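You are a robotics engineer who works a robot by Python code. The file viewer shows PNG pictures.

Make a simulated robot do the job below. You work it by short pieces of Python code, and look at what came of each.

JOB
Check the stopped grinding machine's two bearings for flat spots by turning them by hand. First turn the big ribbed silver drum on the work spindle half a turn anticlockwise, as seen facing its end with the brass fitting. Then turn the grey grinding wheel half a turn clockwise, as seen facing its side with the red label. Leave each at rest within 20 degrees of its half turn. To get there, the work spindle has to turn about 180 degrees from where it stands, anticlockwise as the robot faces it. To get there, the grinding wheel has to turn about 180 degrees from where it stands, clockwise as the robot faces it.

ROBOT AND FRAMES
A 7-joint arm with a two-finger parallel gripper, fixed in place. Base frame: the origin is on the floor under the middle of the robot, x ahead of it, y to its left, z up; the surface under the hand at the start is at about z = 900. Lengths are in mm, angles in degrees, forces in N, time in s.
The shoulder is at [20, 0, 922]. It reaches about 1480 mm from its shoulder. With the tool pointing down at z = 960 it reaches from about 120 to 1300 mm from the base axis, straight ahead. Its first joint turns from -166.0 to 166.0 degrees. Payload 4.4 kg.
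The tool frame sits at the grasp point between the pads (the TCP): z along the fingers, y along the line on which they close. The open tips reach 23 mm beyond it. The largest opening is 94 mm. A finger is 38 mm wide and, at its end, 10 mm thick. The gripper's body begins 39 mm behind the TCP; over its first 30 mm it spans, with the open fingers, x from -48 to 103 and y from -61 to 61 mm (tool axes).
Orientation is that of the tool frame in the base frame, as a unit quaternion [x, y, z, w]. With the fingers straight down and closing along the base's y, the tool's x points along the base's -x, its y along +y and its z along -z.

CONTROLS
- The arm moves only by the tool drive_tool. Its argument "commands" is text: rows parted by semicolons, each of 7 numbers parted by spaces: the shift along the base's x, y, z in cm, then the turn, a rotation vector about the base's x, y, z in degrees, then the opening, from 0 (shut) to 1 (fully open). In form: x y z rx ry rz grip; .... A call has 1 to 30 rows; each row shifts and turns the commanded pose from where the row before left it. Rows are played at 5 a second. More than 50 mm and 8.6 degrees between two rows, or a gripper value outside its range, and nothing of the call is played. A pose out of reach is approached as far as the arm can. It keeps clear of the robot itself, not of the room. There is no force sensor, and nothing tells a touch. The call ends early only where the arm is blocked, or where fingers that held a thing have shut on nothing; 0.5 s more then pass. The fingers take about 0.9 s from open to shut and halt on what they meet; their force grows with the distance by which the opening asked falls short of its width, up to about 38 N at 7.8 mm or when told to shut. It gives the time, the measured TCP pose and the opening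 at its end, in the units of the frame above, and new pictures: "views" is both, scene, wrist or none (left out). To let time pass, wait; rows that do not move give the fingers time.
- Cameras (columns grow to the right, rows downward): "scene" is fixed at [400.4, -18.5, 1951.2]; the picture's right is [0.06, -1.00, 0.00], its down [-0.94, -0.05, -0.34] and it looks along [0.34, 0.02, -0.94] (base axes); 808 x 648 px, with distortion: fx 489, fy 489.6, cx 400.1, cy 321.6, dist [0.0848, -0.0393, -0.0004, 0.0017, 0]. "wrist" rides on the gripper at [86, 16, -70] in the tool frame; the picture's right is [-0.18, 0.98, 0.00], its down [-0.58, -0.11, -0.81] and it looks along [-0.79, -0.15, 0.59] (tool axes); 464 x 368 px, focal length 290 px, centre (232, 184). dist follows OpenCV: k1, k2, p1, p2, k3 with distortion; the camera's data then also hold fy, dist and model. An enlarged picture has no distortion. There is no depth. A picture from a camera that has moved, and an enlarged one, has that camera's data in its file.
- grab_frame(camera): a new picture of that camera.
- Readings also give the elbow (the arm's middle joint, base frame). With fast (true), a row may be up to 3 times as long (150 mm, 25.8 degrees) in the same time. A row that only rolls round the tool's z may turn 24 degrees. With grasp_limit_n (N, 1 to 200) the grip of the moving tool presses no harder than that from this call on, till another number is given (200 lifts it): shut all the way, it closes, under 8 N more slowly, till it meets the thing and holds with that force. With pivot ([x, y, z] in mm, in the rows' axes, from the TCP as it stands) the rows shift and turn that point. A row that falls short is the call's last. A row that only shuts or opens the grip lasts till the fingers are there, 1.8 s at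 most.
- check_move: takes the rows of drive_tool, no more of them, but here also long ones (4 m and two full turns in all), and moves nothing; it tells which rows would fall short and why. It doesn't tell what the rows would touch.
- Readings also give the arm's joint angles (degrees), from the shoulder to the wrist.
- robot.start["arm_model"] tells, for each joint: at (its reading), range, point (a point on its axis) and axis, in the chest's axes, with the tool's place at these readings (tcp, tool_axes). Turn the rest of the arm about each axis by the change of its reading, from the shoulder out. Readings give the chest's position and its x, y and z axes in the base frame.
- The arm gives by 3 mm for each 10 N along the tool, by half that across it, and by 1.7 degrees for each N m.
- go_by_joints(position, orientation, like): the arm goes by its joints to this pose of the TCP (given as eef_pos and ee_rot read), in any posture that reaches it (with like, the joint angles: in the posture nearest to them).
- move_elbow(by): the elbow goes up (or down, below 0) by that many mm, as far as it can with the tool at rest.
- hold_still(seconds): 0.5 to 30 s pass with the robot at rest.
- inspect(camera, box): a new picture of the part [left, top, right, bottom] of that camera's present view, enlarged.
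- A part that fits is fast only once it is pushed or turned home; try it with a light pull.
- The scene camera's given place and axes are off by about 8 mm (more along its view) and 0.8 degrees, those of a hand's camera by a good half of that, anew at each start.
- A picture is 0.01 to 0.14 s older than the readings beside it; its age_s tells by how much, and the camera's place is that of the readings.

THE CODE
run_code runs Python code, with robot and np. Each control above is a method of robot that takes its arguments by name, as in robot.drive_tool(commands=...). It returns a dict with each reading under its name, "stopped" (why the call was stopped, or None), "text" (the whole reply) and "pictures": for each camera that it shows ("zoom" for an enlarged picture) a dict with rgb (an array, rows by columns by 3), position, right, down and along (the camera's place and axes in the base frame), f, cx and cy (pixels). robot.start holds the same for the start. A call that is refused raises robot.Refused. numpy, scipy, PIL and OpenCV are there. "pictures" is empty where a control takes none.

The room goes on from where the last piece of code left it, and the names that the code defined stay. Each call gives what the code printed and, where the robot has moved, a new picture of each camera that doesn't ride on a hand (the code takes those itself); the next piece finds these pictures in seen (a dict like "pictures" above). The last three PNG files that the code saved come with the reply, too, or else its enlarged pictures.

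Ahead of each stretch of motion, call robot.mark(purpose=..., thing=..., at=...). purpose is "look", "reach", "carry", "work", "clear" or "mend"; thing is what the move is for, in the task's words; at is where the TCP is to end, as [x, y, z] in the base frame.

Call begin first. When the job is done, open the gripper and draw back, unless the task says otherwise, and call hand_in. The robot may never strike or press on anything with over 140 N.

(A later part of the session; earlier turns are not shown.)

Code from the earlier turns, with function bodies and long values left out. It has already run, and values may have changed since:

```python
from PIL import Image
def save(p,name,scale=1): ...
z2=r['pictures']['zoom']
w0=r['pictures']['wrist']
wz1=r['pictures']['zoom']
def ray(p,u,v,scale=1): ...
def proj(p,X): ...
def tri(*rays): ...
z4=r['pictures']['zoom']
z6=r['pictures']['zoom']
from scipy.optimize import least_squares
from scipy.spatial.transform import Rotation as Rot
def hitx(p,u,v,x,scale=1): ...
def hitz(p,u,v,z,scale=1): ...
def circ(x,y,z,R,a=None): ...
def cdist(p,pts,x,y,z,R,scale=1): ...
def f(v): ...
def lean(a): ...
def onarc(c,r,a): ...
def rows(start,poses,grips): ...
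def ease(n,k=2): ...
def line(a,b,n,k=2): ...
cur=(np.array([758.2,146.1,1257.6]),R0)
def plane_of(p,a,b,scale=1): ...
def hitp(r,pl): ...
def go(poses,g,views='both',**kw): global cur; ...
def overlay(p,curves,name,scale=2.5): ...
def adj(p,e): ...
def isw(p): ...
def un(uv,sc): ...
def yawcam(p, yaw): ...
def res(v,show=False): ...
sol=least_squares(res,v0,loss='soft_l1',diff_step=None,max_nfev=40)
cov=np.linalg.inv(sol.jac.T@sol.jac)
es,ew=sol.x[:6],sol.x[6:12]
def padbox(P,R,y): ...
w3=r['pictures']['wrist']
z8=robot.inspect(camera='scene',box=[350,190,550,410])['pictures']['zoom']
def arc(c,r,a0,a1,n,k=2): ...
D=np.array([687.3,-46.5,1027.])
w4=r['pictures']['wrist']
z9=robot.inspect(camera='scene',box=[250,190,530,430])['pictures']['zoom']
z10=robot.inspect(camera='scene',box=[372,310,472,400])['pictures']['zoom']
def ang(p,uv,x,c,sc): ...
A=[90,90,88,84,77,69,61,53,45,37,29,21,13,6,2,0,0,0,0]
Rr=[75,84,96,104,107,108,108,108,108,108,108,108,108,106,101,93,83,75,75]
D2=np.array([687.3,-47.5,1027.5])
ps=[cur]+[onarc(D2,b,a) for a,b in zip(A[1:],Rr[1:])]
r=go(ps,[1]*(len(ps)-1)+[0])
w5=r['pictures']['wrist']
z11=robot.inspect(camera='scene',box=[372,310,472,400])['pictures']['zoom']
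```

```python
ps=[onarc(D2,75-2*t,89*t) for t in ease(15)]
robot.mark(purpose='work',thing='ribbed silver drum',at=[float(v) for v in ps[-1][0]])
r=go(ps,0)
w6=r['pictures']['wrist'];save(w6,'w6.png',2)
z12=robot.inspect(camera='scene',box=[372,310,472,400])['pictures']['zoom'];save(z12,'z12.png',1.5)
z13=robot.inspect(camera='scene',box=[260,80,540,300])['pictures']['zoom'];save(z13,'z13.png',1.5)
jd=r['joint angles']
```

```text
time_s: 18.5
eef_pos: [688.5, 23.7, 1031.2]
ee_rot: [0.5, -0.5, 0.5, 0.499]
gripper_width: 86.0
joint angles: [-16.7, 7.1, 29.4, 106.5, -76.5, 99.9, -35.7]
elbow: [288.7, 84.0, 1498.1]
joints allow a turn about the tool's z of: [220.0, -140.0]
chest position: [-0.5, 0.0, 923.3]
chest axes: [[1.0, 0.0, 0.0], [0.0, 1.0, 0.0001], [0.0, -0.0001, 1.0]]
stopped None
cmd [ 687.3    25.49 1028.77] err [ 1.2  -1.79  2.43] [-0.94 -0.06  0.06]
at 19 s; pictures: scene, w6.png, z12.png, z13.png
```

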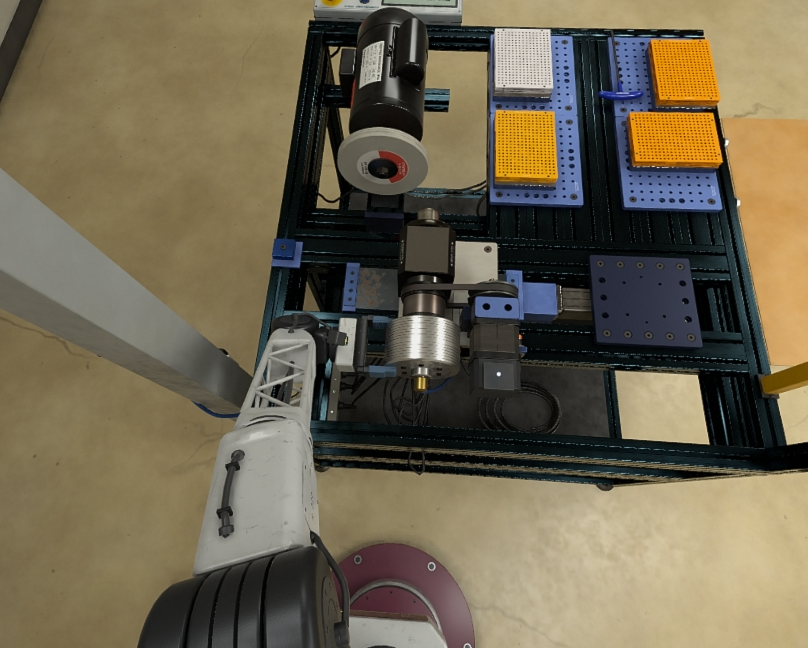

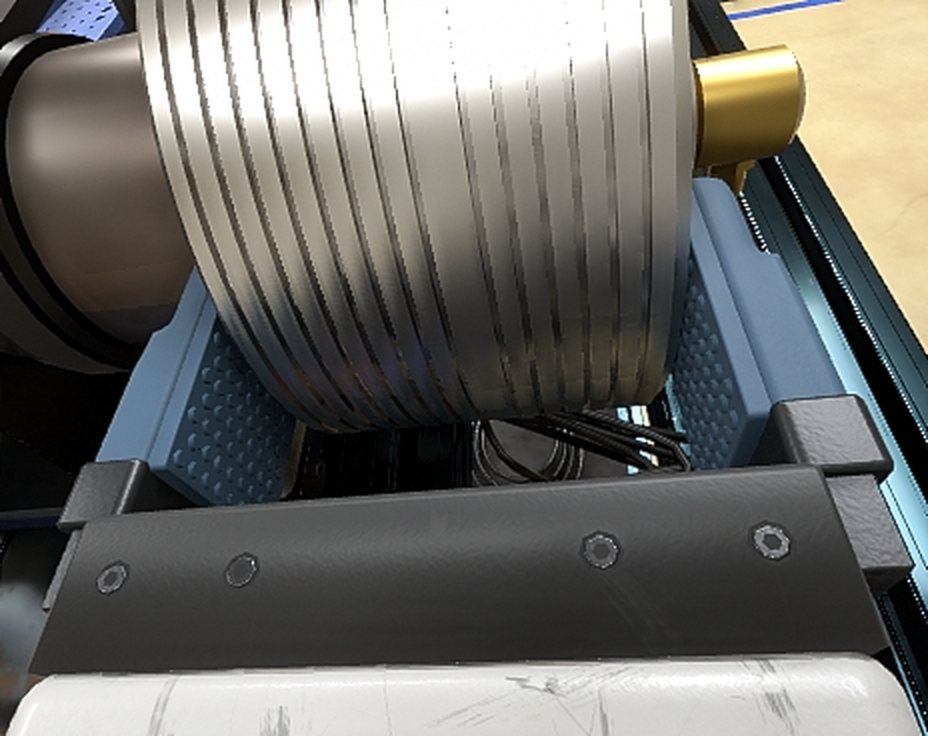

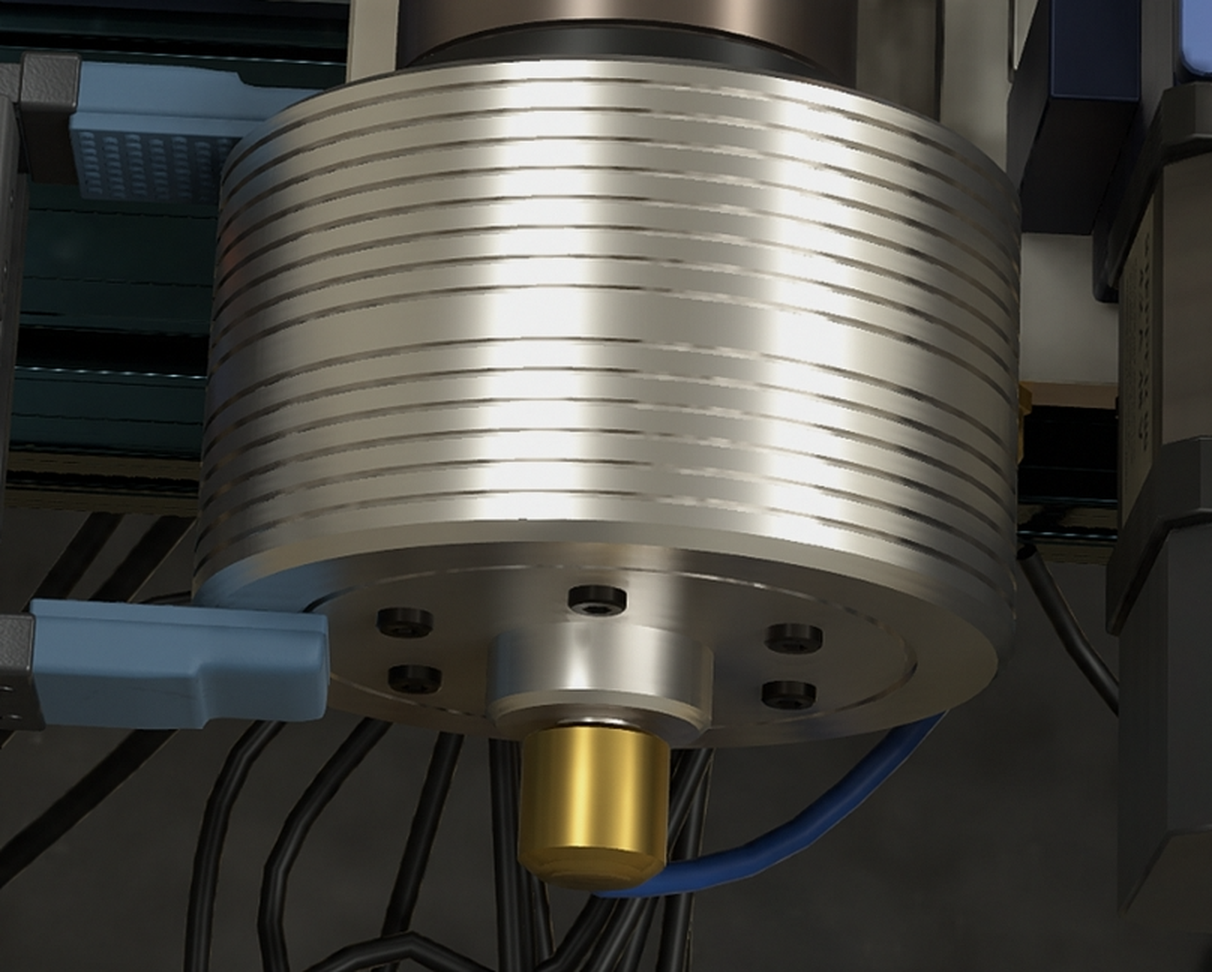

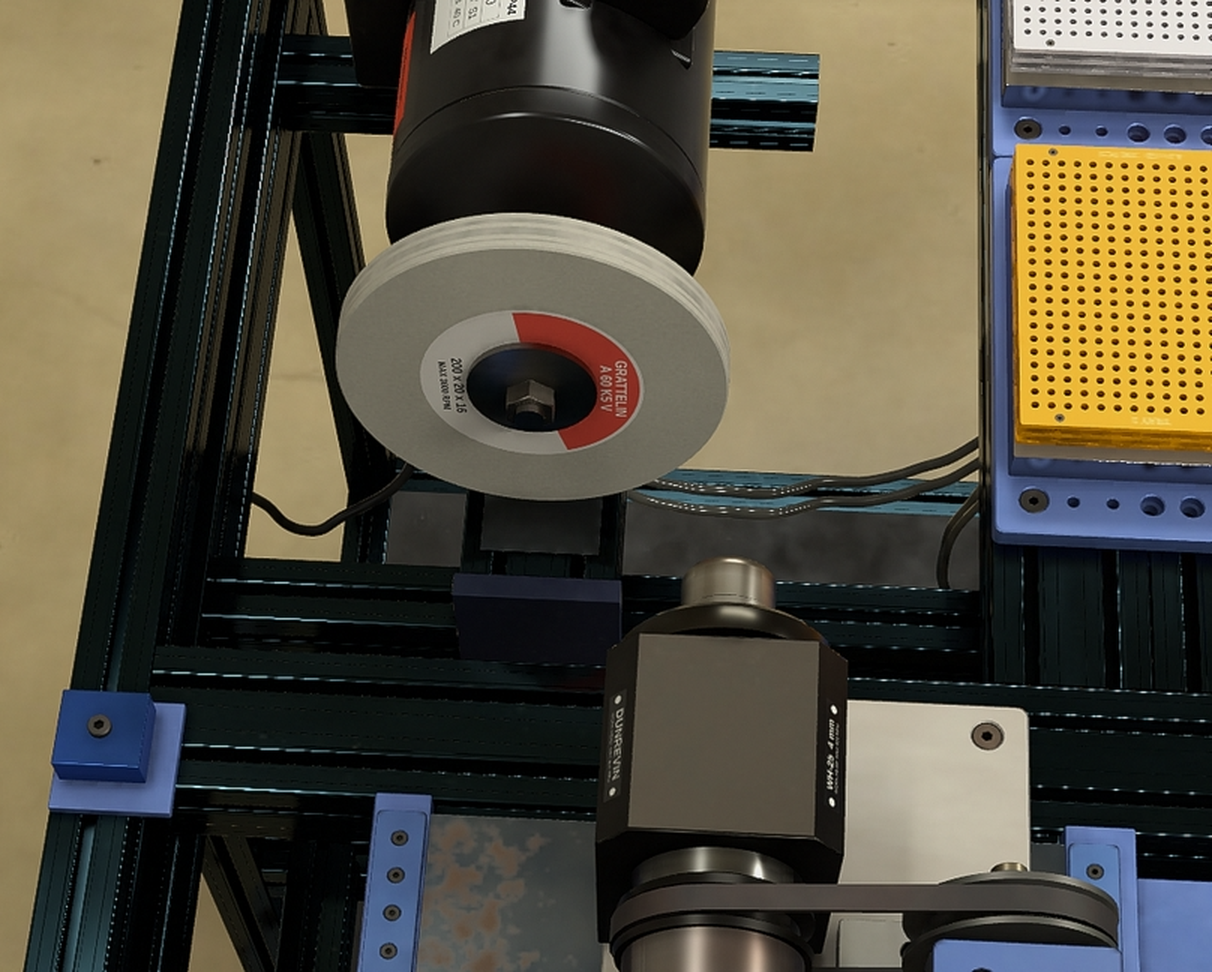

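```python
print([np.round(ang(z12,uv,641,(-47.2,1027),1.5),1) for uv in[(597,600),(405,622),(414,679),(788,694),(794,638)]])
c2=adj(z2,es)
back=[(185,266),(240,213),(300,191),(380,182),(470,195),(540,224),(600,281)]
s=least_squares(lambda v:cdist(c2,back,v[0],60,1026.3,101.5),[1130]);print('wheel back',s.x,s.fun)
frt=[(200,277),(280,235),(380,224),(480,243),(570,297)]
s=least_squares(lambda v:cdist(c2,frt,v[0],60,1026.3,101.5),[1130]);print('wheel front',s.x,s.fun)
mot=[(221,180),(250,118),(320,75),(400,66),(480,80),(550,120),(597,200)]
s=least_squares(lambda v:cdist(c2,mot,v[0],60,1026.3,v[1]),[1200,85]);print('motor front',s.x,s.fun)
Image.fromarray(w0['rgb'][150:290,0:200]).resize((1200,840),Image.BICUBIC).save('a.png')
Image.fromarray(w0['rgb'][20:160,190:390]).resize((1200,840),Image.BICUBIC).save('b.png')
z14=robot.inspect(camera='scene',box=[470,90,620,220])['pictures']['zoom'];save(z14,'z14.png',1.5)
```

```text
[array([ 3.4, 40.8]), array([61.1, 40.4]), array([121.,  39.]), array([-115.5,   38.5]), array([-55.5,  39.9])]
wheel back [1130.79] [-3.98 -1.38 -1.57 -0.27  1.14  2.9   1.48]
wheel front [1108.98] [ 0.61  0.96  0.65  0.02 -2.6 ]
motor front [1207.24   85.94] [-3.75 -3.61 -0.92 -1.06  1.19  2.64  5.65]
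at 19 s; pictures: a.png, b.png, z14.png
```

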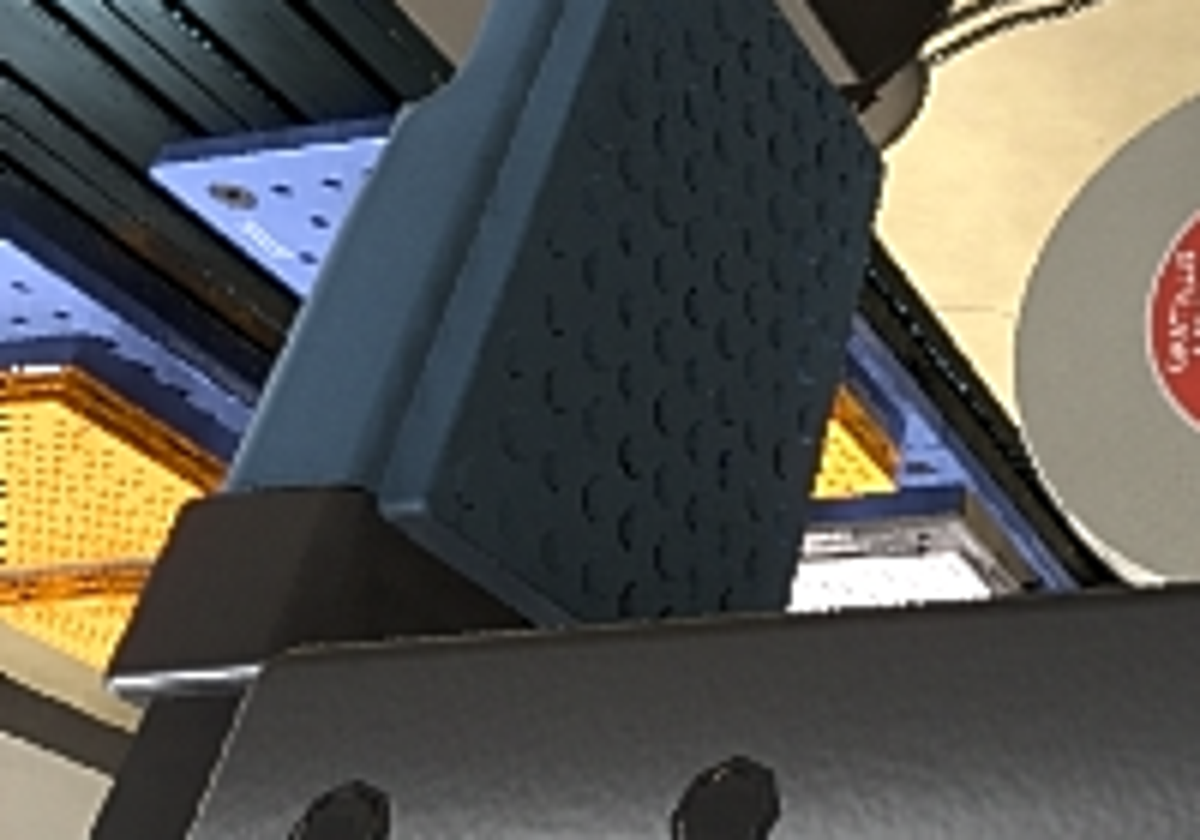

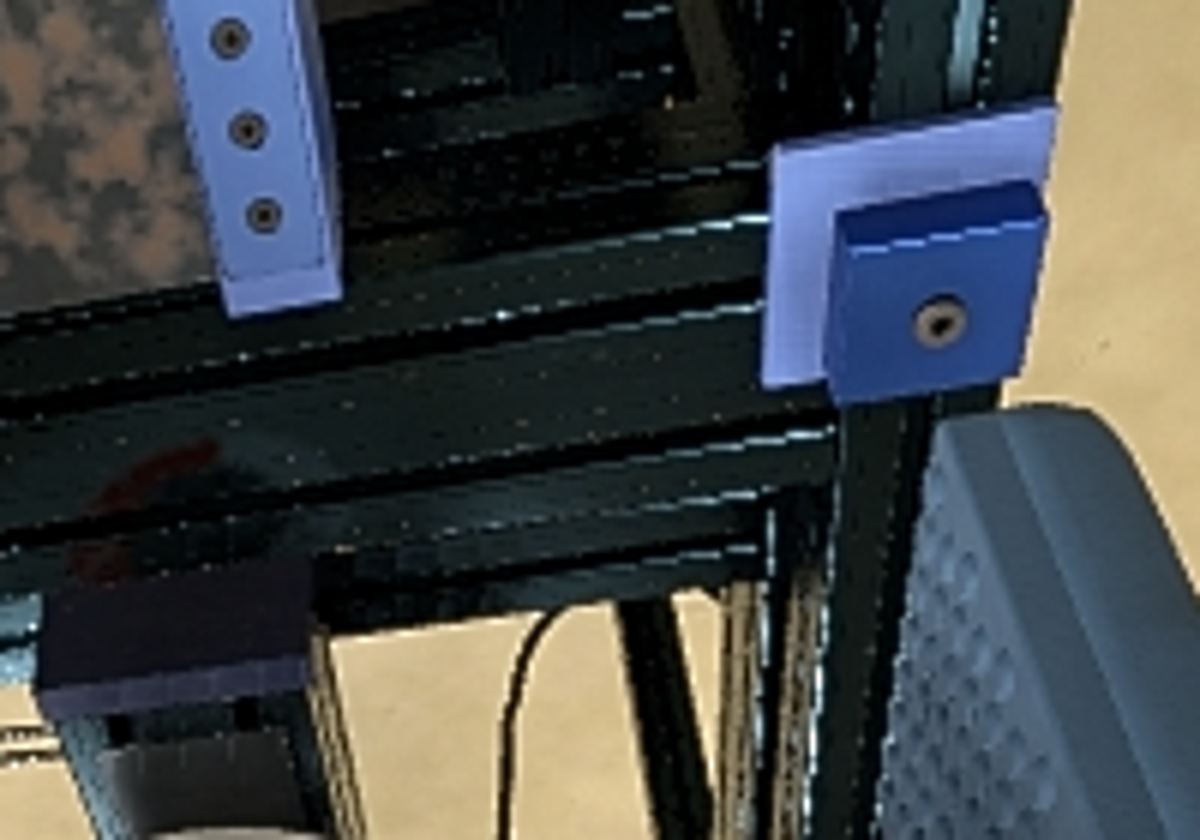

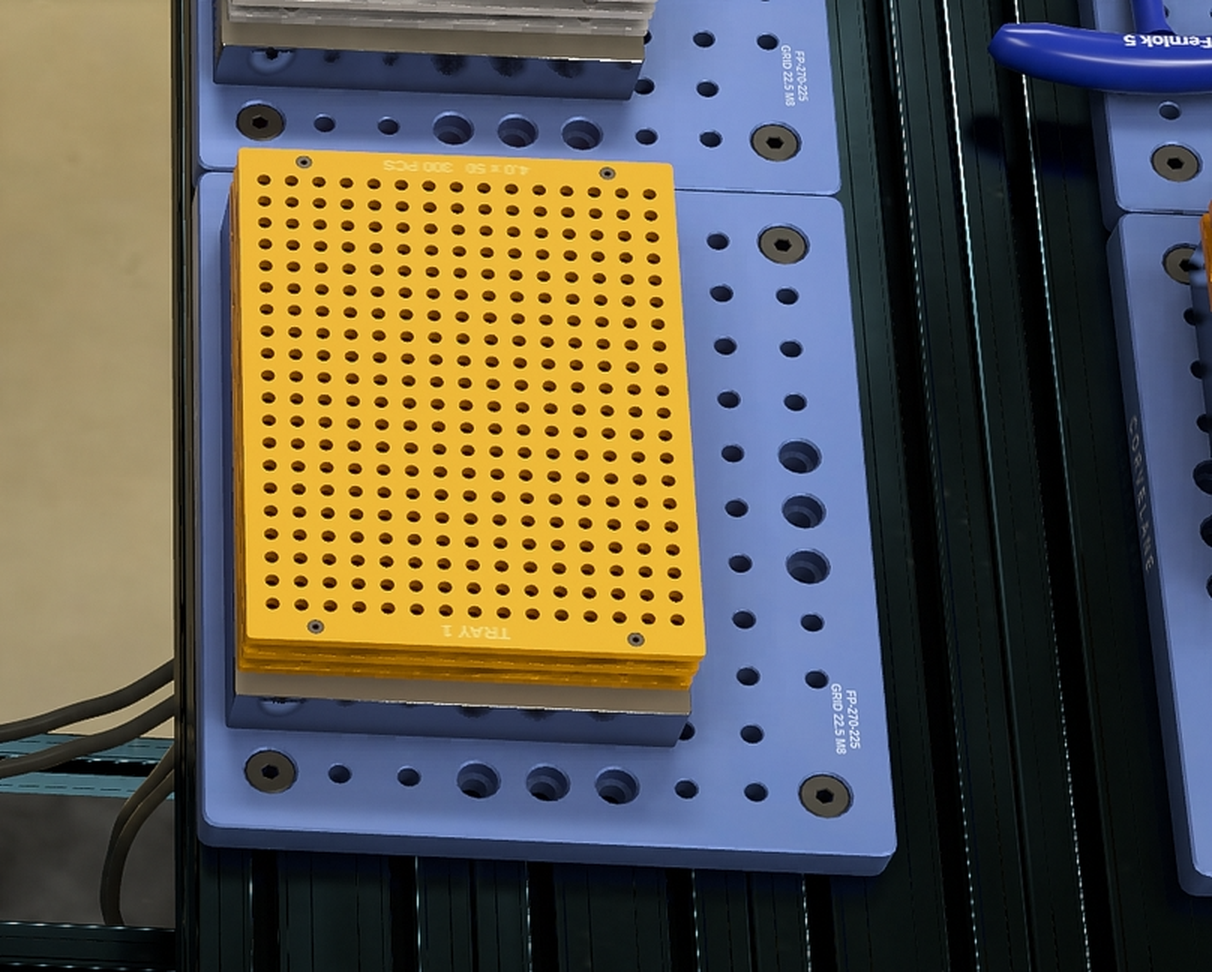

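```python
cw=adj(w0,ew)
def ra(u,v): return ray(cw,(u+.5)/6-.5,150+(v+.5)/6-.5)
def rb(u,v): return ray(cw,190+(u+.5)/6-.5,20+(v+.5)/6-.5)
c14=adj(z14,es);c13=adj(z13,es);c6=adj(z6,es)
print('plate screw',tri(ra(232,195),ray(c14,825,795,1.5)))
print('yellow far left',tri(ra(893,488),ray(c14,239,149,1.5)))
print('white near left',tri(ra(957,552),ray(c6,887,320,1.5)))
print('blue block screw',tri(rb(939,323),ray(c13,98,725,1.5)))
print('blue plate corner',tri(rb(775,152),ray(c13,172,812,1.5)),tri(rb(1054,108),ray(c13,49,807,1.5)))
for z in (930,940):print([hitz(c14,*uv,z,1.5) for uv in[(247,637),(705,656)]])
am=robot.start['arm_model'];ch=np.array([-0.5,0,923.3])
def fk(q):
    T=np.eye(4);Ts=[]
    for i in range(7):
        M=np.eye(4);Rm=Rot.from_rotvec(np.array(am['axis'][i])*(q[i]-am['at'][i]),degrees=True).as_matrix()
        p=np.array(am['point'][i]);M[:3,:3]=Rm;M[:3,3]=p-Rm@p;T=T@M;Ts.append(T)
    tp=lambda T,p:T[:3,:3]@np.array(p)+T[:3,3]+ch
    return [tp(Ts[i],am['point'][i]) for i in range(7)],tp(T,am['tcp']),Rot.from_matrix(T[:3,:3]@np.array(am['tool_axes']).T),Ts
print(fk(jd)[:2])
def ik(pose,q0,j3):
    def f(q):
        _,p,R,_=fk(q);return np.r_[p-pose[0],(R*pose[1].inv()).as_rotvec(degrees=True)*5,q[2]-j3]
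    return least_squares(f,q0).x
W=np.array([1120,59.5,1027.])
for j3 in(10,25):
    q=np.array(jd)
    for a in(100,90,60,30,0,-30,-60,-80,-90):
        q=ik(onarc(W,95,a),q,j3);P,_,_,Ts=fk(q);print(a,q.round(),P[3].round(),P[4].round(),P[5].round(),Ts[4][:3,:3]@am['axis'][5])
```

```text
plate screw (array([1141.05, -411.42,  899.1 ]), [1.3235812155238071, 1.3235812155241382])
yellow far left (array([1367.06, -214.09,  936.1 ]), [1.7196068861356435, 1.7196068861355411])
white near left (array([1444.17, -212.54,  934.09]), [2.137193885921531, 2.137193885922081])
blue block screw (array([952.3 , 288.59, 923.13]), [0.28345780843639223, 0.28345780843633045])
blue plate corner (array([923.82, 253.33, 878.96]), [0.116879074751299, 0.11687907475105695]) (array([911.24, 314.63, 903.16]), [0.022591942105377873, 0.022591942105218494])
[array([1171.61, -214.33,  930.  ]), array([1172.36, -364.  ,  930.  ])]
[array([1164.02, -212.4 ,  940.  ]), array([1164.77, -360.61,  940.  ])]
([array([ 19.5,   0. , 701.4]), array([ 19.5,   0. , 923.3]), array([  59.51,   11.96, 1258.67]), array([ 289.74,   81.04, 1501.34]), array([ 442.28,  126.81, 1371.27]), array([ 686.83,  200.24, 1032.43]), array([ 686.84,  130.24, 1032.35])], array([ 686.86,   23.24, 1032.23]))
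100 [-17.  51.  10.  59. -91. 109. -61.] [ 580.  167. 1252.] [ 769.  223. 1194.] [1120.  327.  980.] [-0.48 -0.15 -0.86]
90 [-17.  50.  10.  58. -82. 105. -61.] [ 568.  165. 1272.] [ 760.  223. 1223.] [1120.  332. 1027.] [-0.48  0.   -0.88]
60 [-15.  44.  10.  56. -57.  92. -66.] [ 537.  139. 1328.] [ 734.  192. 1306.] [1120.  295. 1163.] [-0.41  0.46 -0.79]
30 [-10.  39.  10.  55. -30.  83. -74.] [ 513.   88. 1370.] [ 715.  124. 1368.] [1120.  195. 1263.] [-0.27  0.83 -0.48]
0 [ -3.  37.  10.  56.   0.  77. -87.] [ 502.   26. 1389.] [ 707.   37. 1393.] [1120.   59. 1299.] [-0.05  1.    0.  ]
-30 [   4.   38.   10.   58.   31.   79. -101.] [ 507.  -34. 1383.] [ 712.  -48. 1376.] [1120.  -77. 1263.] [0.2  0.85 0.49]
-60 [   9.   41.   10.   61.   59.   87. -113.] [ 530.  -82. 1351.] [ 731. -114. 1321.] [1120. -176. 1163.] [0.4  0.46 0.79]
-80 [  11.   45.   10.   62.   76.   95. -119.] [ 553. -101. 1317.] [ 750. -138. 1269.] [1120. -208. 1074.] [0.48 0.15 0.86]
-90 [  11.   47.   10.   63.   84.   99. -121.] [ 566. -106. 1298.] [ 760. -143. 1240.] [1120. -212. 1027.] [0.51 0.   0.86]
100 [-17.  45.  25.  48. -91. 109. -64.] [ 570.  164. 1230.] [ 761.  221. 1179.] [1120.  327.  980.] [-0.44 -0.16 -0.88]
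90 [-17.  43.  25.  47. -83. 105. -64.] [ 560.  163. 1249.] [ 753.  221. 1208.] [1120.  331. 1027.] [-0.44  0.   -0.9 ]
60 [-15.  38.  25.  45. -57.  94. -67.] [ 531.  137. 1303.] [ 729.  190. 1290.] [1120.  295. 1163.] [-0.38  0.46 -0.8 ]
30 [-10.  33.  25.  44. -30.  85. -75.] [ 509.   87. 1344.] [ 711.  123. 1350.] [1120.  195. 1263.] [-0.25  0.84 -0.48]
0 [ -3.  31.  25.  45.   0.  80. -87.] [ 498.   26. 1364.] [ 703.   37. 1376.] [1120.   59. 1299.] [-0.05  1.    0.  ]
-30 [   4.   31.   25.   47.   30.   80. -100.] [ 503.  -34. 1358.] [ 708.  -48. 1360.] [1120.  -77. 1263.] [0.18 0.85 0.49]
-60 [   9.   35.   25.   50.   59.   88. -112.] [ 524.  -81. 1327.] [ 726. -113. 1306.] [1120. -176. 1163.] [0.37 0.47 0.81]
-80 [  11.   38.   25.   52.   76.   95. -117.] [ 545.  -99. 1295.] [ 743. -137. 1255.] [1120. -208. 1074.] [0.45 0.16 0.88]
-90 [  11.   40.   25.   53.   85.  100. -118.] [ 556. -104. 1277.] [ 752. -141. 1226.] [1120. -213. 1027.] [0.48 0.   0.88]
at 19 s; pictures: none, as the robot has not moved
```

```python
from scipy.interpolate import CubicSpline,PchipInterpolator
pre=onarc(W,143,94)
c0=cur[0]
rel=[cur,(c0+[0.5,9,0],cur[1]),(c0+[0.5,25,1],cur[1]),(c0+[3,47,4],cur[1])]
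way=np.array([rel[-1][0],[720,108,1042],[800,152,1052],[920,194,1050],[1040,211,1030],[1100,209,1019],pre[0]])
sd=np.r_[0,np.cumsum(np.linalg.norm(np.diff(way,axis=0),axis=1))]
sp=CubicSpline(sd,way)
wts=np.array([.65,.85,1,1,1,1,1,1,1,1,.8,.55,.3]);tt=np.cumsum(wts)/wts.sum()
tr=[(sp(t*sd[-1]),lean(89+5*t**2)) for t in tt]
ps=rel+tr;gs=[1]*4+list(np.interp(np.arange(13),[1,8],[1,0.6]))
print(np.array([p for p,_ in ps]))
chk=ps+[onarc(W,92,a) for a in (94,64,34,4,-26,-56,-86)]+[onarc(W,145,-84)]
print(robot.check_move(commands=rows(cur,chk,1))['text'])
```

```text
[[ 687.3    25.49 1028.77]
 [ 687.8    34.49 1028.77]
 [ 687.8    50.49 1029.77]
 [ 690.3    72.49 1032.77]
 [ 706.19   94.67 1038.51]
 [ 732.56  117.59 1044.49]
 [ 769.07  138.31 1049.48]
 [ 808.32  155.48 1052.47]
 [ 847.95  171.24 1053.56]
 [ 887.85  185.02 1052.52]
 [ 928.21  195.93 1049.11]
 [ 969.14  203.55 1043.35]
 [1010.57  208.57 1035.88]
 [1052.43  211.78 1027.45]
 [1085.79  211.33 1021.13]
 [1108.14  206.79 1018.03]
 [1120.    202.15 1017.02]]
every row is in reach
at 19 s; pictures: scene
```

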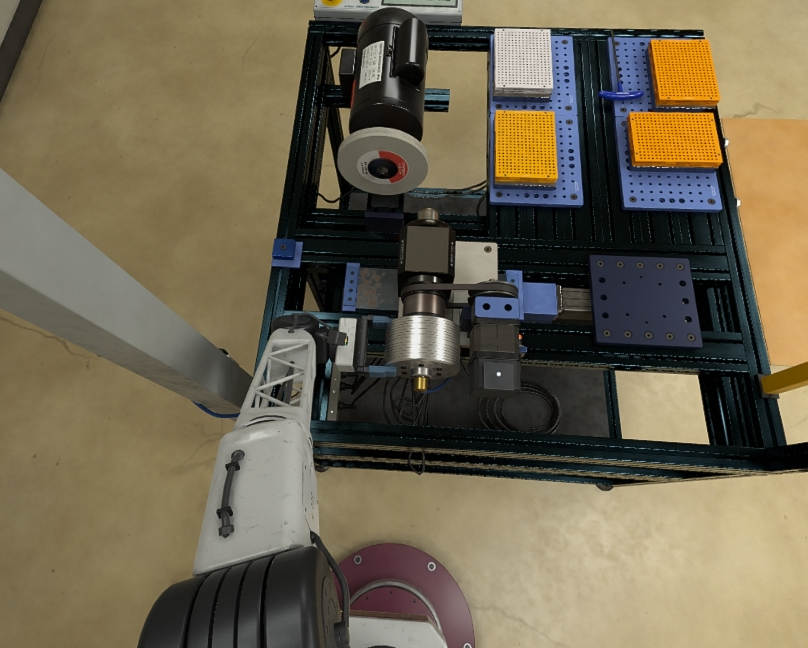

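```python
robot.mark(purpose='clear',thing='ribbed silver drum',at=[float(v) for v in rel[-1][0]])
r=go(rel,1,views='none')
if r['stopped'] is None:
    robot.mark(purpose='reach',thing='grey grinding wheel',at=[float(v) for v in onarc(W,92,94)[0]])
    r=go(tr,gs[4:])
    w7=r['pictures']['wrist'];P7=np.array(r['eef_pos']);R7=Rot.from_quat(r['ee_rot'])
    overlay(adj(w7,ew),[circ(1108.8,60,1026.3,101.5),circ(1130.8,60,1026.3,101.5),circ(1207,60,1026.3,86)],'o.png')
    z15=robot.inspect(camera='scene',box=[372,310,472,400])['pictures']['zoom'];save(z15,'z15.png',1.5)
    wc=robot.inspect(camera='wrist',box=[100,0,340,190])['pictures']['zoom'];save(wc,'wc.png',2.5)
```

```text
time_s: 20.0
eef_pos: [689.6, 70.6, 1032.8]
ee_rot: [-0.504, 0.505, -0.494, -0.496]
gripper_width: 94.0
joint angles: [-20.3, 8.1, 28.9, 104.9, -73.0, 101.4, -36.2]
elbow: [290.7, 100.8, 1496.2]
joints allow a turn about the tool's z of: [230.0, -130.0]
chest position: [-0.5, 0.0, 923.3]
chest axes: [[1.0, -0.0001, 0.0], [0.0001, 1.0, 0.0], [0.0, 0.0, 1.0]]
stopped None
cmd [ 690.3    72.49 1032.77] err [-0.7  -1.89  0.03] [ 0.09  0.06 -0.17]
time_s: 23.0
eef_pos: [1118.1, 201.3, 1017.7]
ee_rot: [0.481, -0.485, 0.515, 0.517]
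gripper_width: 56.1
joint angles: [-19.0, 50.7, 12.2, 54.4, -84.4, 108.9, -62.3]
elbow: [572.1, 191.2, 1246.7]
joints allow a turn about the tool's z of: [240.0, -110.0]
chest position: [-0.5, 0.0, 923.3]
chest axes: [[1.0, 0.0, 0.0], [0.0, 1.0, 0.0], [0.0, 0.0, 1.0]]
stopped None
cmd [1120.    202.15 1017.02] err [-1.9  -0.85  0.68] [ 0.22 -0.13 -0.34]
at 23 s; pictures: scene, o.png, z15.png, wc.png
```

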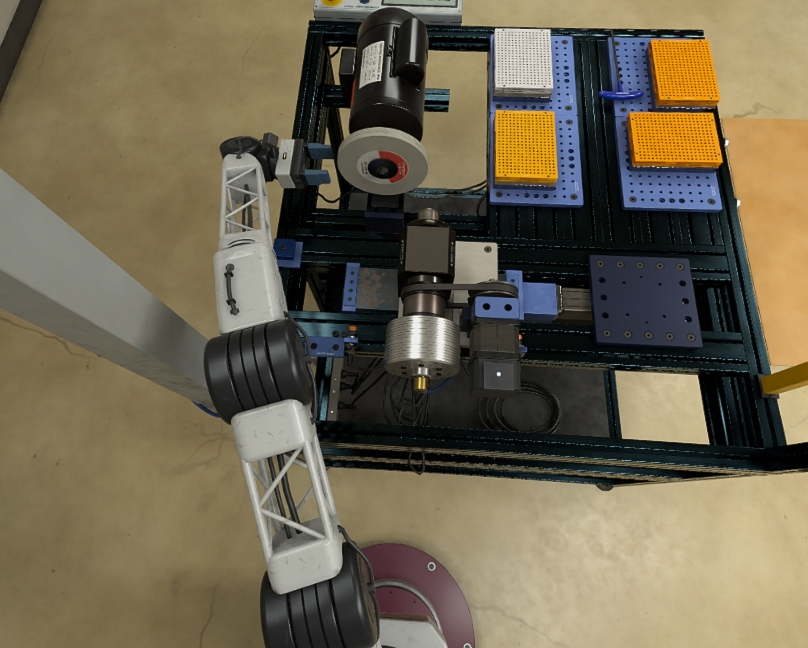

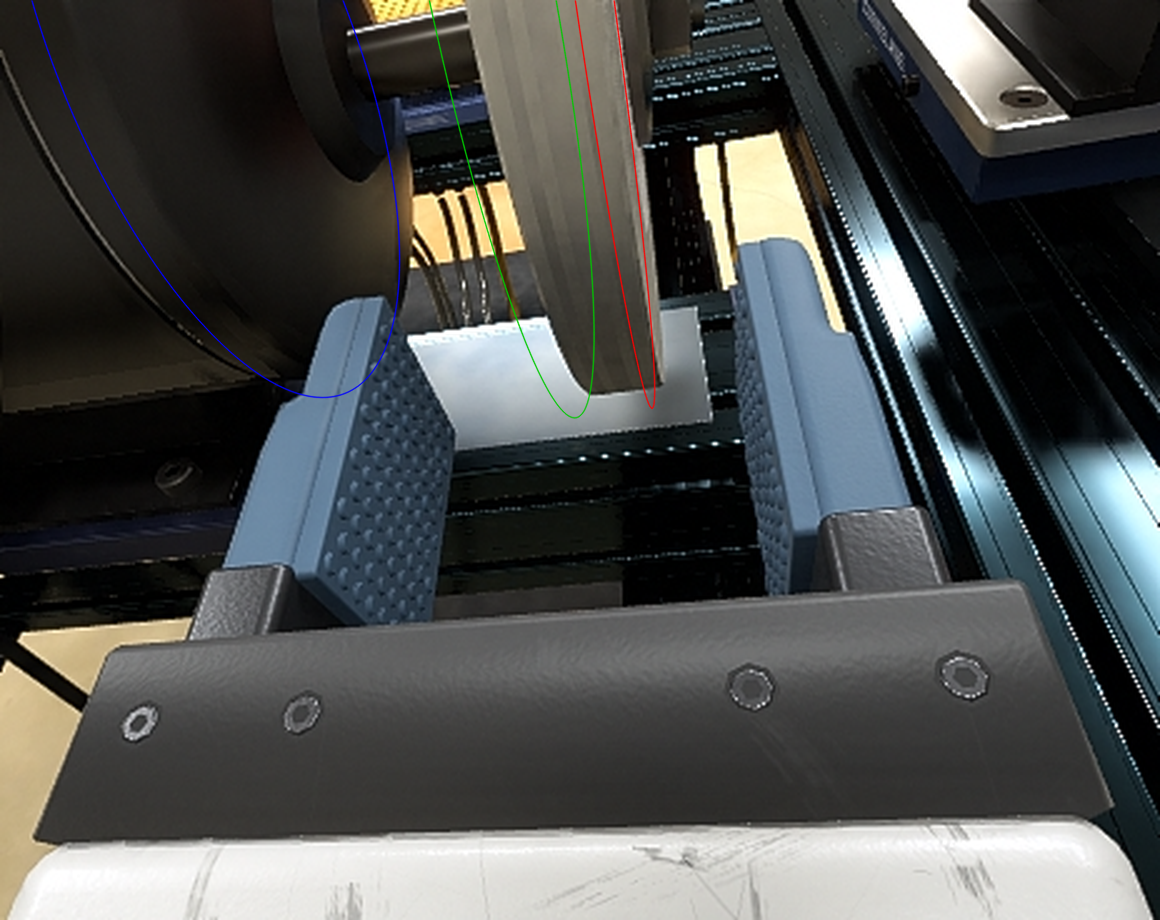

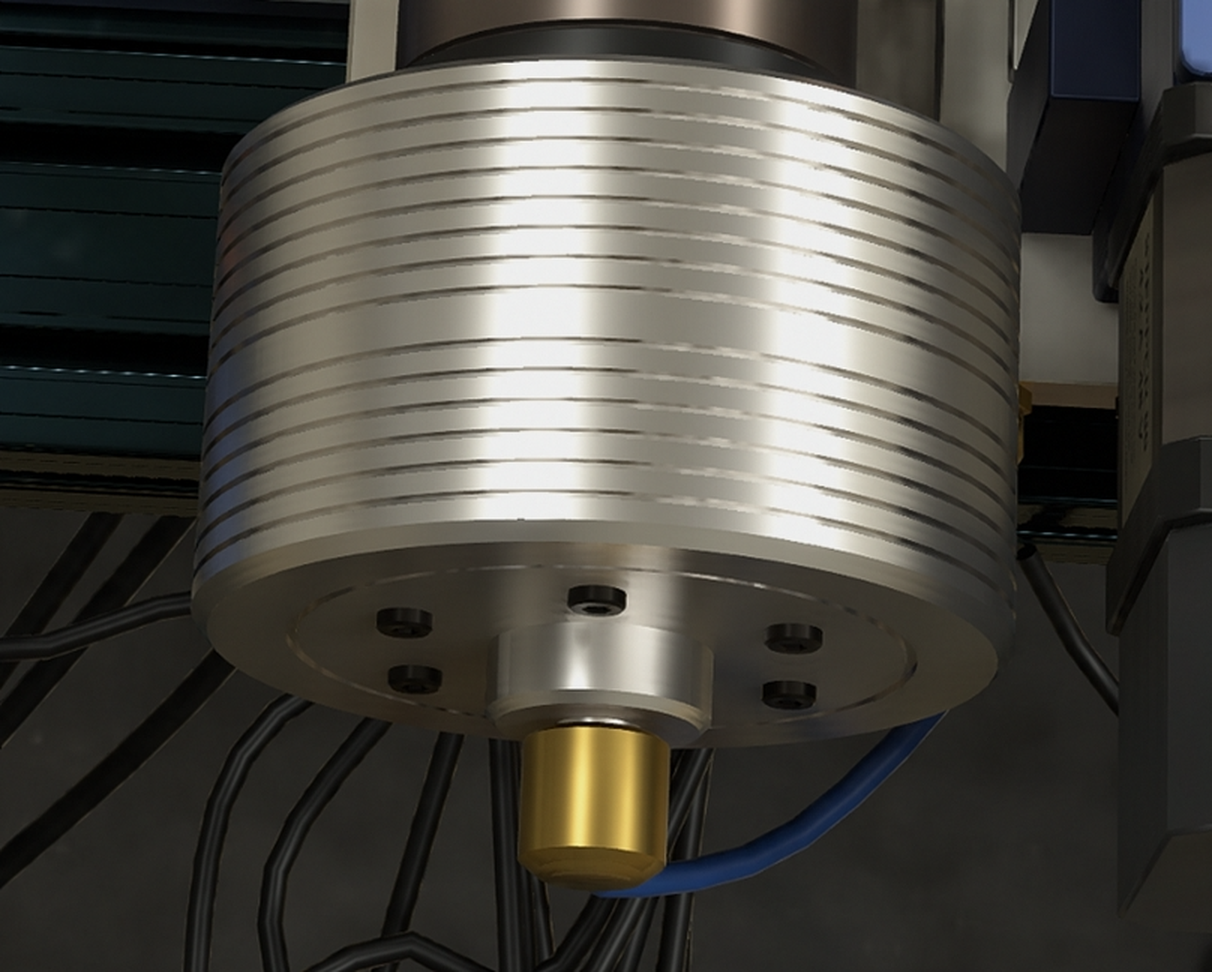

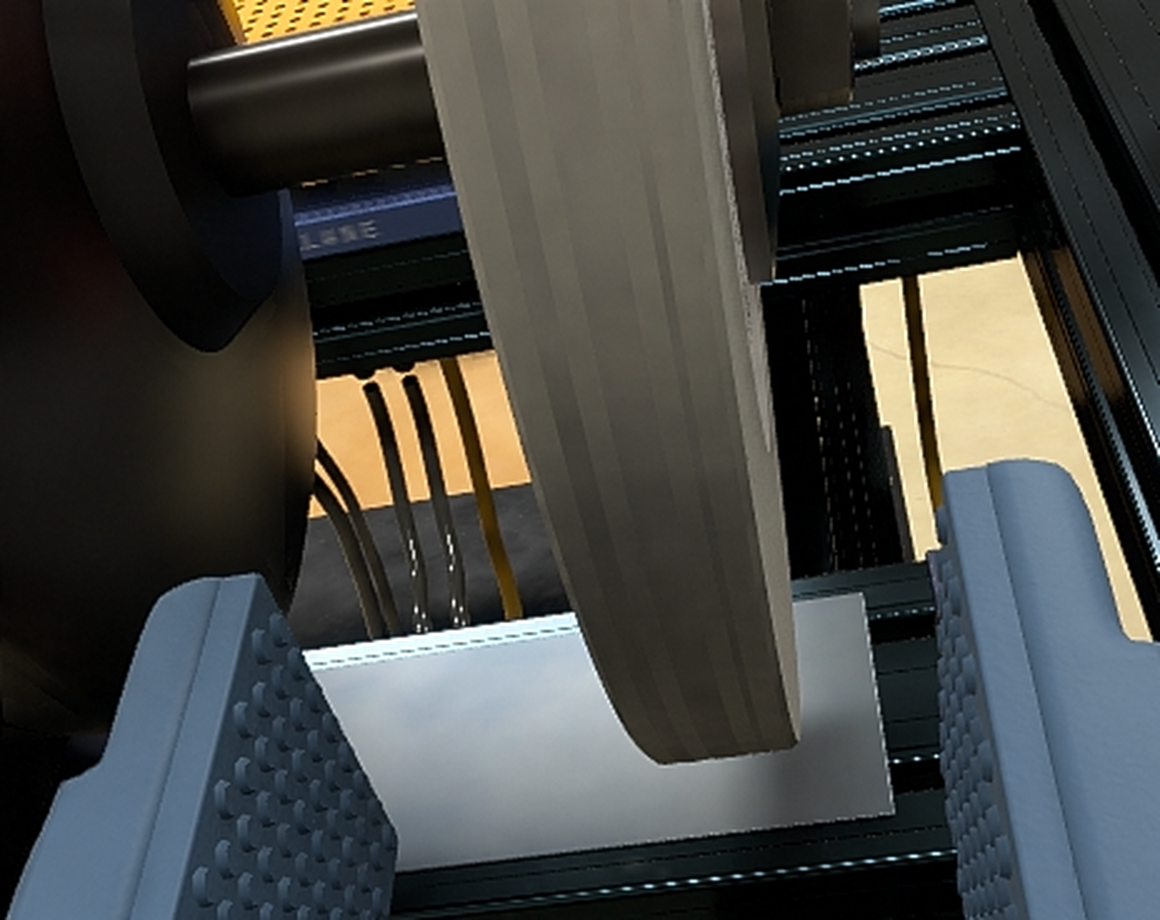

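```python
from scipy.ndimage import map_coordinates,gaussian_filter
def snap(p,pts,sc,n=6,hw=3):
    # refine a hand-picked polyline to the nearest strong edge
    pts=un(pts,sc);t=np.r_[0,np.cumsum(np.linalg.norm(np.diff(pts,axis=0),axis=1))]
    cs=CubicSpline(t,pts);im=gaussian_filter(p['rgb'].astype(float),(0.8,0.8,0));out=[]
    for u in np.linspace(t[0],t[-1],n):
        c=cs(u);d=cs(u,1);d/=np.linalg.norm(d);nn=np.array([-d[1],d[0]]);ss=np.arange(-hw-1,hw+1.01,.1)
        pr=np.mean([np.stack([map_coordinates(im[...,k],[(c[1]+ss*nn[1]+j*d[1]),(c[0]+ss*nn[0]+j*d[0])],order=3,mode='nearest') for k in range(3)],1) for j in(-1,0,1)],0)
        g=np.linalg.norm(np.gradient(pr,axis=0),axis=1)[10:-10];out.append(c+nn*ss[10+np.argmax(g)])
    return np.array(out)
E=[ (z2,snap(z2,[(165,375),(200,436),(300,501),(420,520),(520,504),(590,462),(620,405)],1,20,4),'f'),
    (z2,snap(z2,[(200,277),(280,235),(380,224),(480,243),(570,297)],1,12,3),'f'),
    (z2,snap(z2,back,1,16,4),'b'),
    (wz1,snap(wz1,[(105,530),(90,440),(130,293),(250,164),(360,108),(500,87),(640,119),(740,191)],2,24,3),'f'),
    (wc,snap(wc,[(416,10),(447,170),(490,340),(545,520),(600,675),(630,738)],2.5,12,3),'b'),
    (wc,un([(702,10),(722,200),(742,400),(768,600),(786,720)],2.5),'f')]
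def circ3(c,ax,R):
    u=np.cross([0,0,1],ax);u/=np.linalg.norm(u);w=np.cross(ax,u);a=np.linspace(0,2*np.pi,1441)
    return c+R*(np.outer(np.sin(a),u)+np.outer(np.cos(a),w))
def cd3(p,pts,C3,near=False):
    q=proj(p,C3);out=[]
    pen=np.zeros(len(q)-1)
    if near:
        c=C3[:-1].mean(0);pen=1e6*(((C3[:-1]-c)*(p['position']-C3[:-1])).sum(1)<0)
    for t in pts:
        i=np.argmin(((q[:-1]-t)**2).sum(1)+pen); e=q[i+1]-q[i-1 if i else -2]; e/=np.linalg.norm(e)
        out.append(e[0]*(t-q[i])[1]-e[1]*(t-q[i])[0])
    return np.array(out)
L=np.linalg.cholesky(np.linalg.inv(cov[:12,:12]*2)).T
def resw(v,show=False):
    e_s,e_w=v[:6],v[6:12];c=v[12:15];R,th,yaw,rs=v[15:19];e7=v[19:25]
    ax=np.array([np.cos(np.radians(yaw)),np.sin(np.radians(yaw)),0])
    C=lambda p:adj(p,(e_w+(e7 if p is wc else 0)) if isw(p) else e_s)
    o=[L@(v[:12]-sol.x[:12]),e7/[.7,.7,.7,.15,.15,.15],[(R-100)/2,(th-20)/2]]
    for p,q,k in E:o.append(cd3(C(p),q,circ3(c+ax*th*(k=='b'),ax,R),p is wc)/0.8)
    l=[]
    for uv,rr in[((670,763),R),((785,748),R),((200,57),rs),((410,11),rs),((245,194),rs),((435,157),rs)]:
        oo,d=ray(C(wc),*uv,2.5);n=np.cross(d,ax);n/=np.linalg.norm(n);l.append((abs((oo-c)@n)-rr)/0.4)
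    o.append(l)
    if show:print([np.sqrt(np.mean(np.square(a))).round(2) for a in o]);print(v[:12]);print(v[12:19]);print(v[19:])
    return np.concatenate(o)
s=least_squares(resw,np.r_[sol.x[:12],1106,58,1030,100,20,0,8,np.zeros(6)],loss='soft_l1');resw(s.x,True)
print(np.sqrt(np.diag(np.linalg.inv(s.jac.T@s.jac)))[12:19])
solw=s
```

```text
[np.float64(0.72), np.float64(0.23), np.float64(0.64), np.float64(0.69), np.float64(0.56), np.float64(0.33), np.float64(0.28), np.float64(1.11), np.float64(4.15), np.float64(0.14)]
[ 0.36 -0.36  2.01  0.09  0.03 -0.08  2.05 -2.6  -5.85  0.16 -0.29 -0.07]
[1104.53   59.2  1031.09  101.26   21.32   -0.      9.14]
[-0.16  0.23 -0.   -0.03  0.03 -0.04]
[0.86 1.05 1.2  0.3  0.15 0.21 0.21]
at 23 s; pictures: none, as the robot has not moved
```

```python
W=np.array([1115.5,59.5,1030.5])
robot.mark(purpose='reach',thing='grey grinding wheel',at=[float(v) for v in onarc(W,92,94)[0]])
ps=line(cur,onarc(W,92,94),4,1)
r=go(ps+[ps[-1]],[0.6]*4+[0])
w8=r['pictures']['wrist'];save(w8,'w8.png',2)
z16=robot.inspect(camera='scene',box=[260,90,460,230])['pictures']['zoom'];save(z16,'z16.png',1.5)
```

```text
time_s: 24.9
eef_pos: [1115.6, 150.7, 1023.3]
ee_rot: [0.482, -0.484, 0.516, 0.517]
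gripper_width: 20.8
joint angles: [-16.6, 48.1, 13.2, 57.3, -85.3, 106.4, -61.3]
elbow: [563.8, 163.3, 1269.4]
joints allow a turn about the tool's z of: [240.0, -110.0]
chest position: [-0.4, 0.0, 923.3]
chest axes: [[1.0, 0.0, -0.0001], [0.0, 1.0, 0.0], [0.0001, 0.0, 1.0]]
stopped None
cmd [1115.5   151.28 1024.08] err [ 0.1  -0.58 -0.78] [ 0.16 -0.06 -0.17]
at 25 s; pictures: scene, w8.png, z16.png
```

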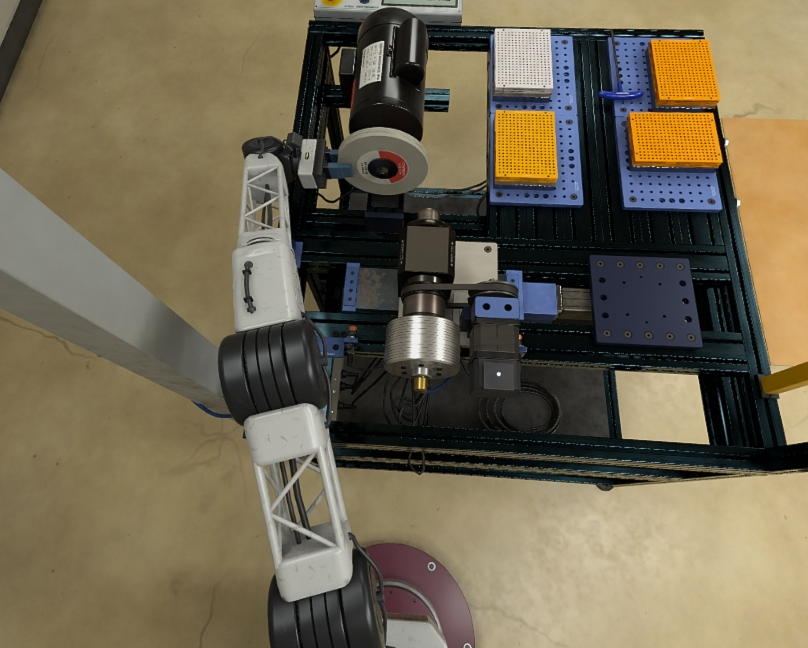

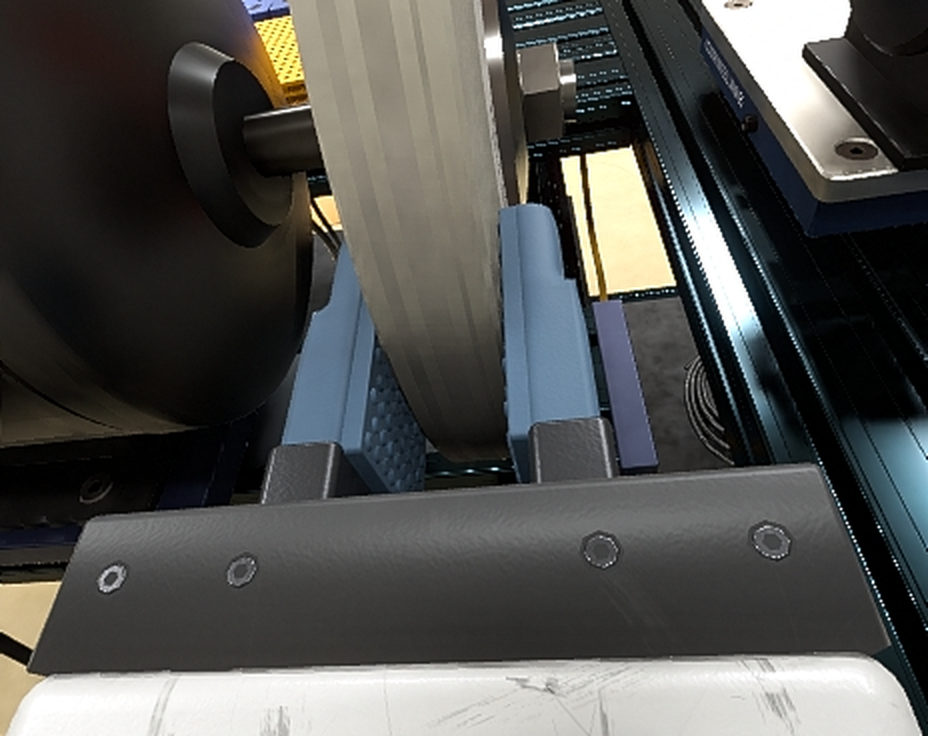

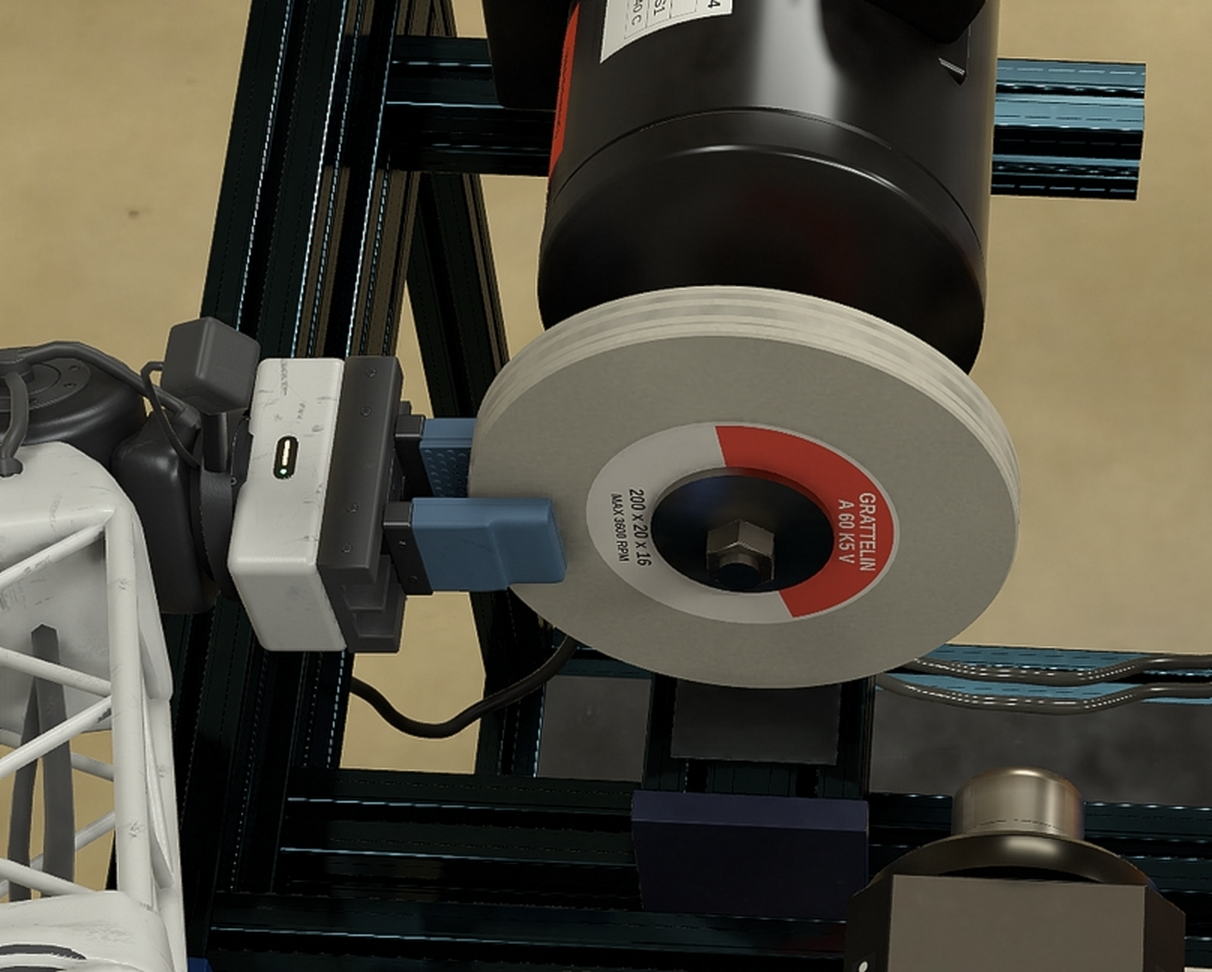

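```python
ps=arc(W,92,94,-85,29,3)
print(robot.check_move(commands=rows(cur,ps,0))['text'])
robot.mark(purpose='work',thing='grey grinding wheel',at=[float(v) for v in ps[-1][0]])
r=go(ps,0)
w9=r['pictures']['wrist'];save(w9,'w9.png',2)
z17=robot.inspect(camera='scene',box=[320,80,600,300])['pictures']['zoom'];save(z17,'z17.png',1.5)
z18=robot.inspect(camera='scene',box=[310,90,460,220])['pictures']['zoom'];save(z18,'z18.png')
```

```text
every row is in reach
time_s: 31.1
eef_pos: [1116.5, -33.5, 1040.1]
ee_rot: [-0.518, 0.518, 0.481, 0.482]
gripper_width: 20.8
joint angles: [10.9, 42.7, 15.8, 59.8, 81.1, 97.6, -119.3]
elbow: [552.7, -103.2, 1306.9]
joints allow a turn about the tool's z of: [290.0, -50.0]
chest position: [-0.5, 0.0, 923.3]
chest axes: [[1.0, 0.0, 0.0], [0.0, 1.0, 0.0], [0.0, 0.0, 1.0]]
stopped None
cmd [1115.5   -32.15 1038.52] err [ 1.   -1.35  1.58] [ 0.82 -0.06 -0.05]
at 31 s; pictures: scene, w9.png, z17.png, z18.png
```

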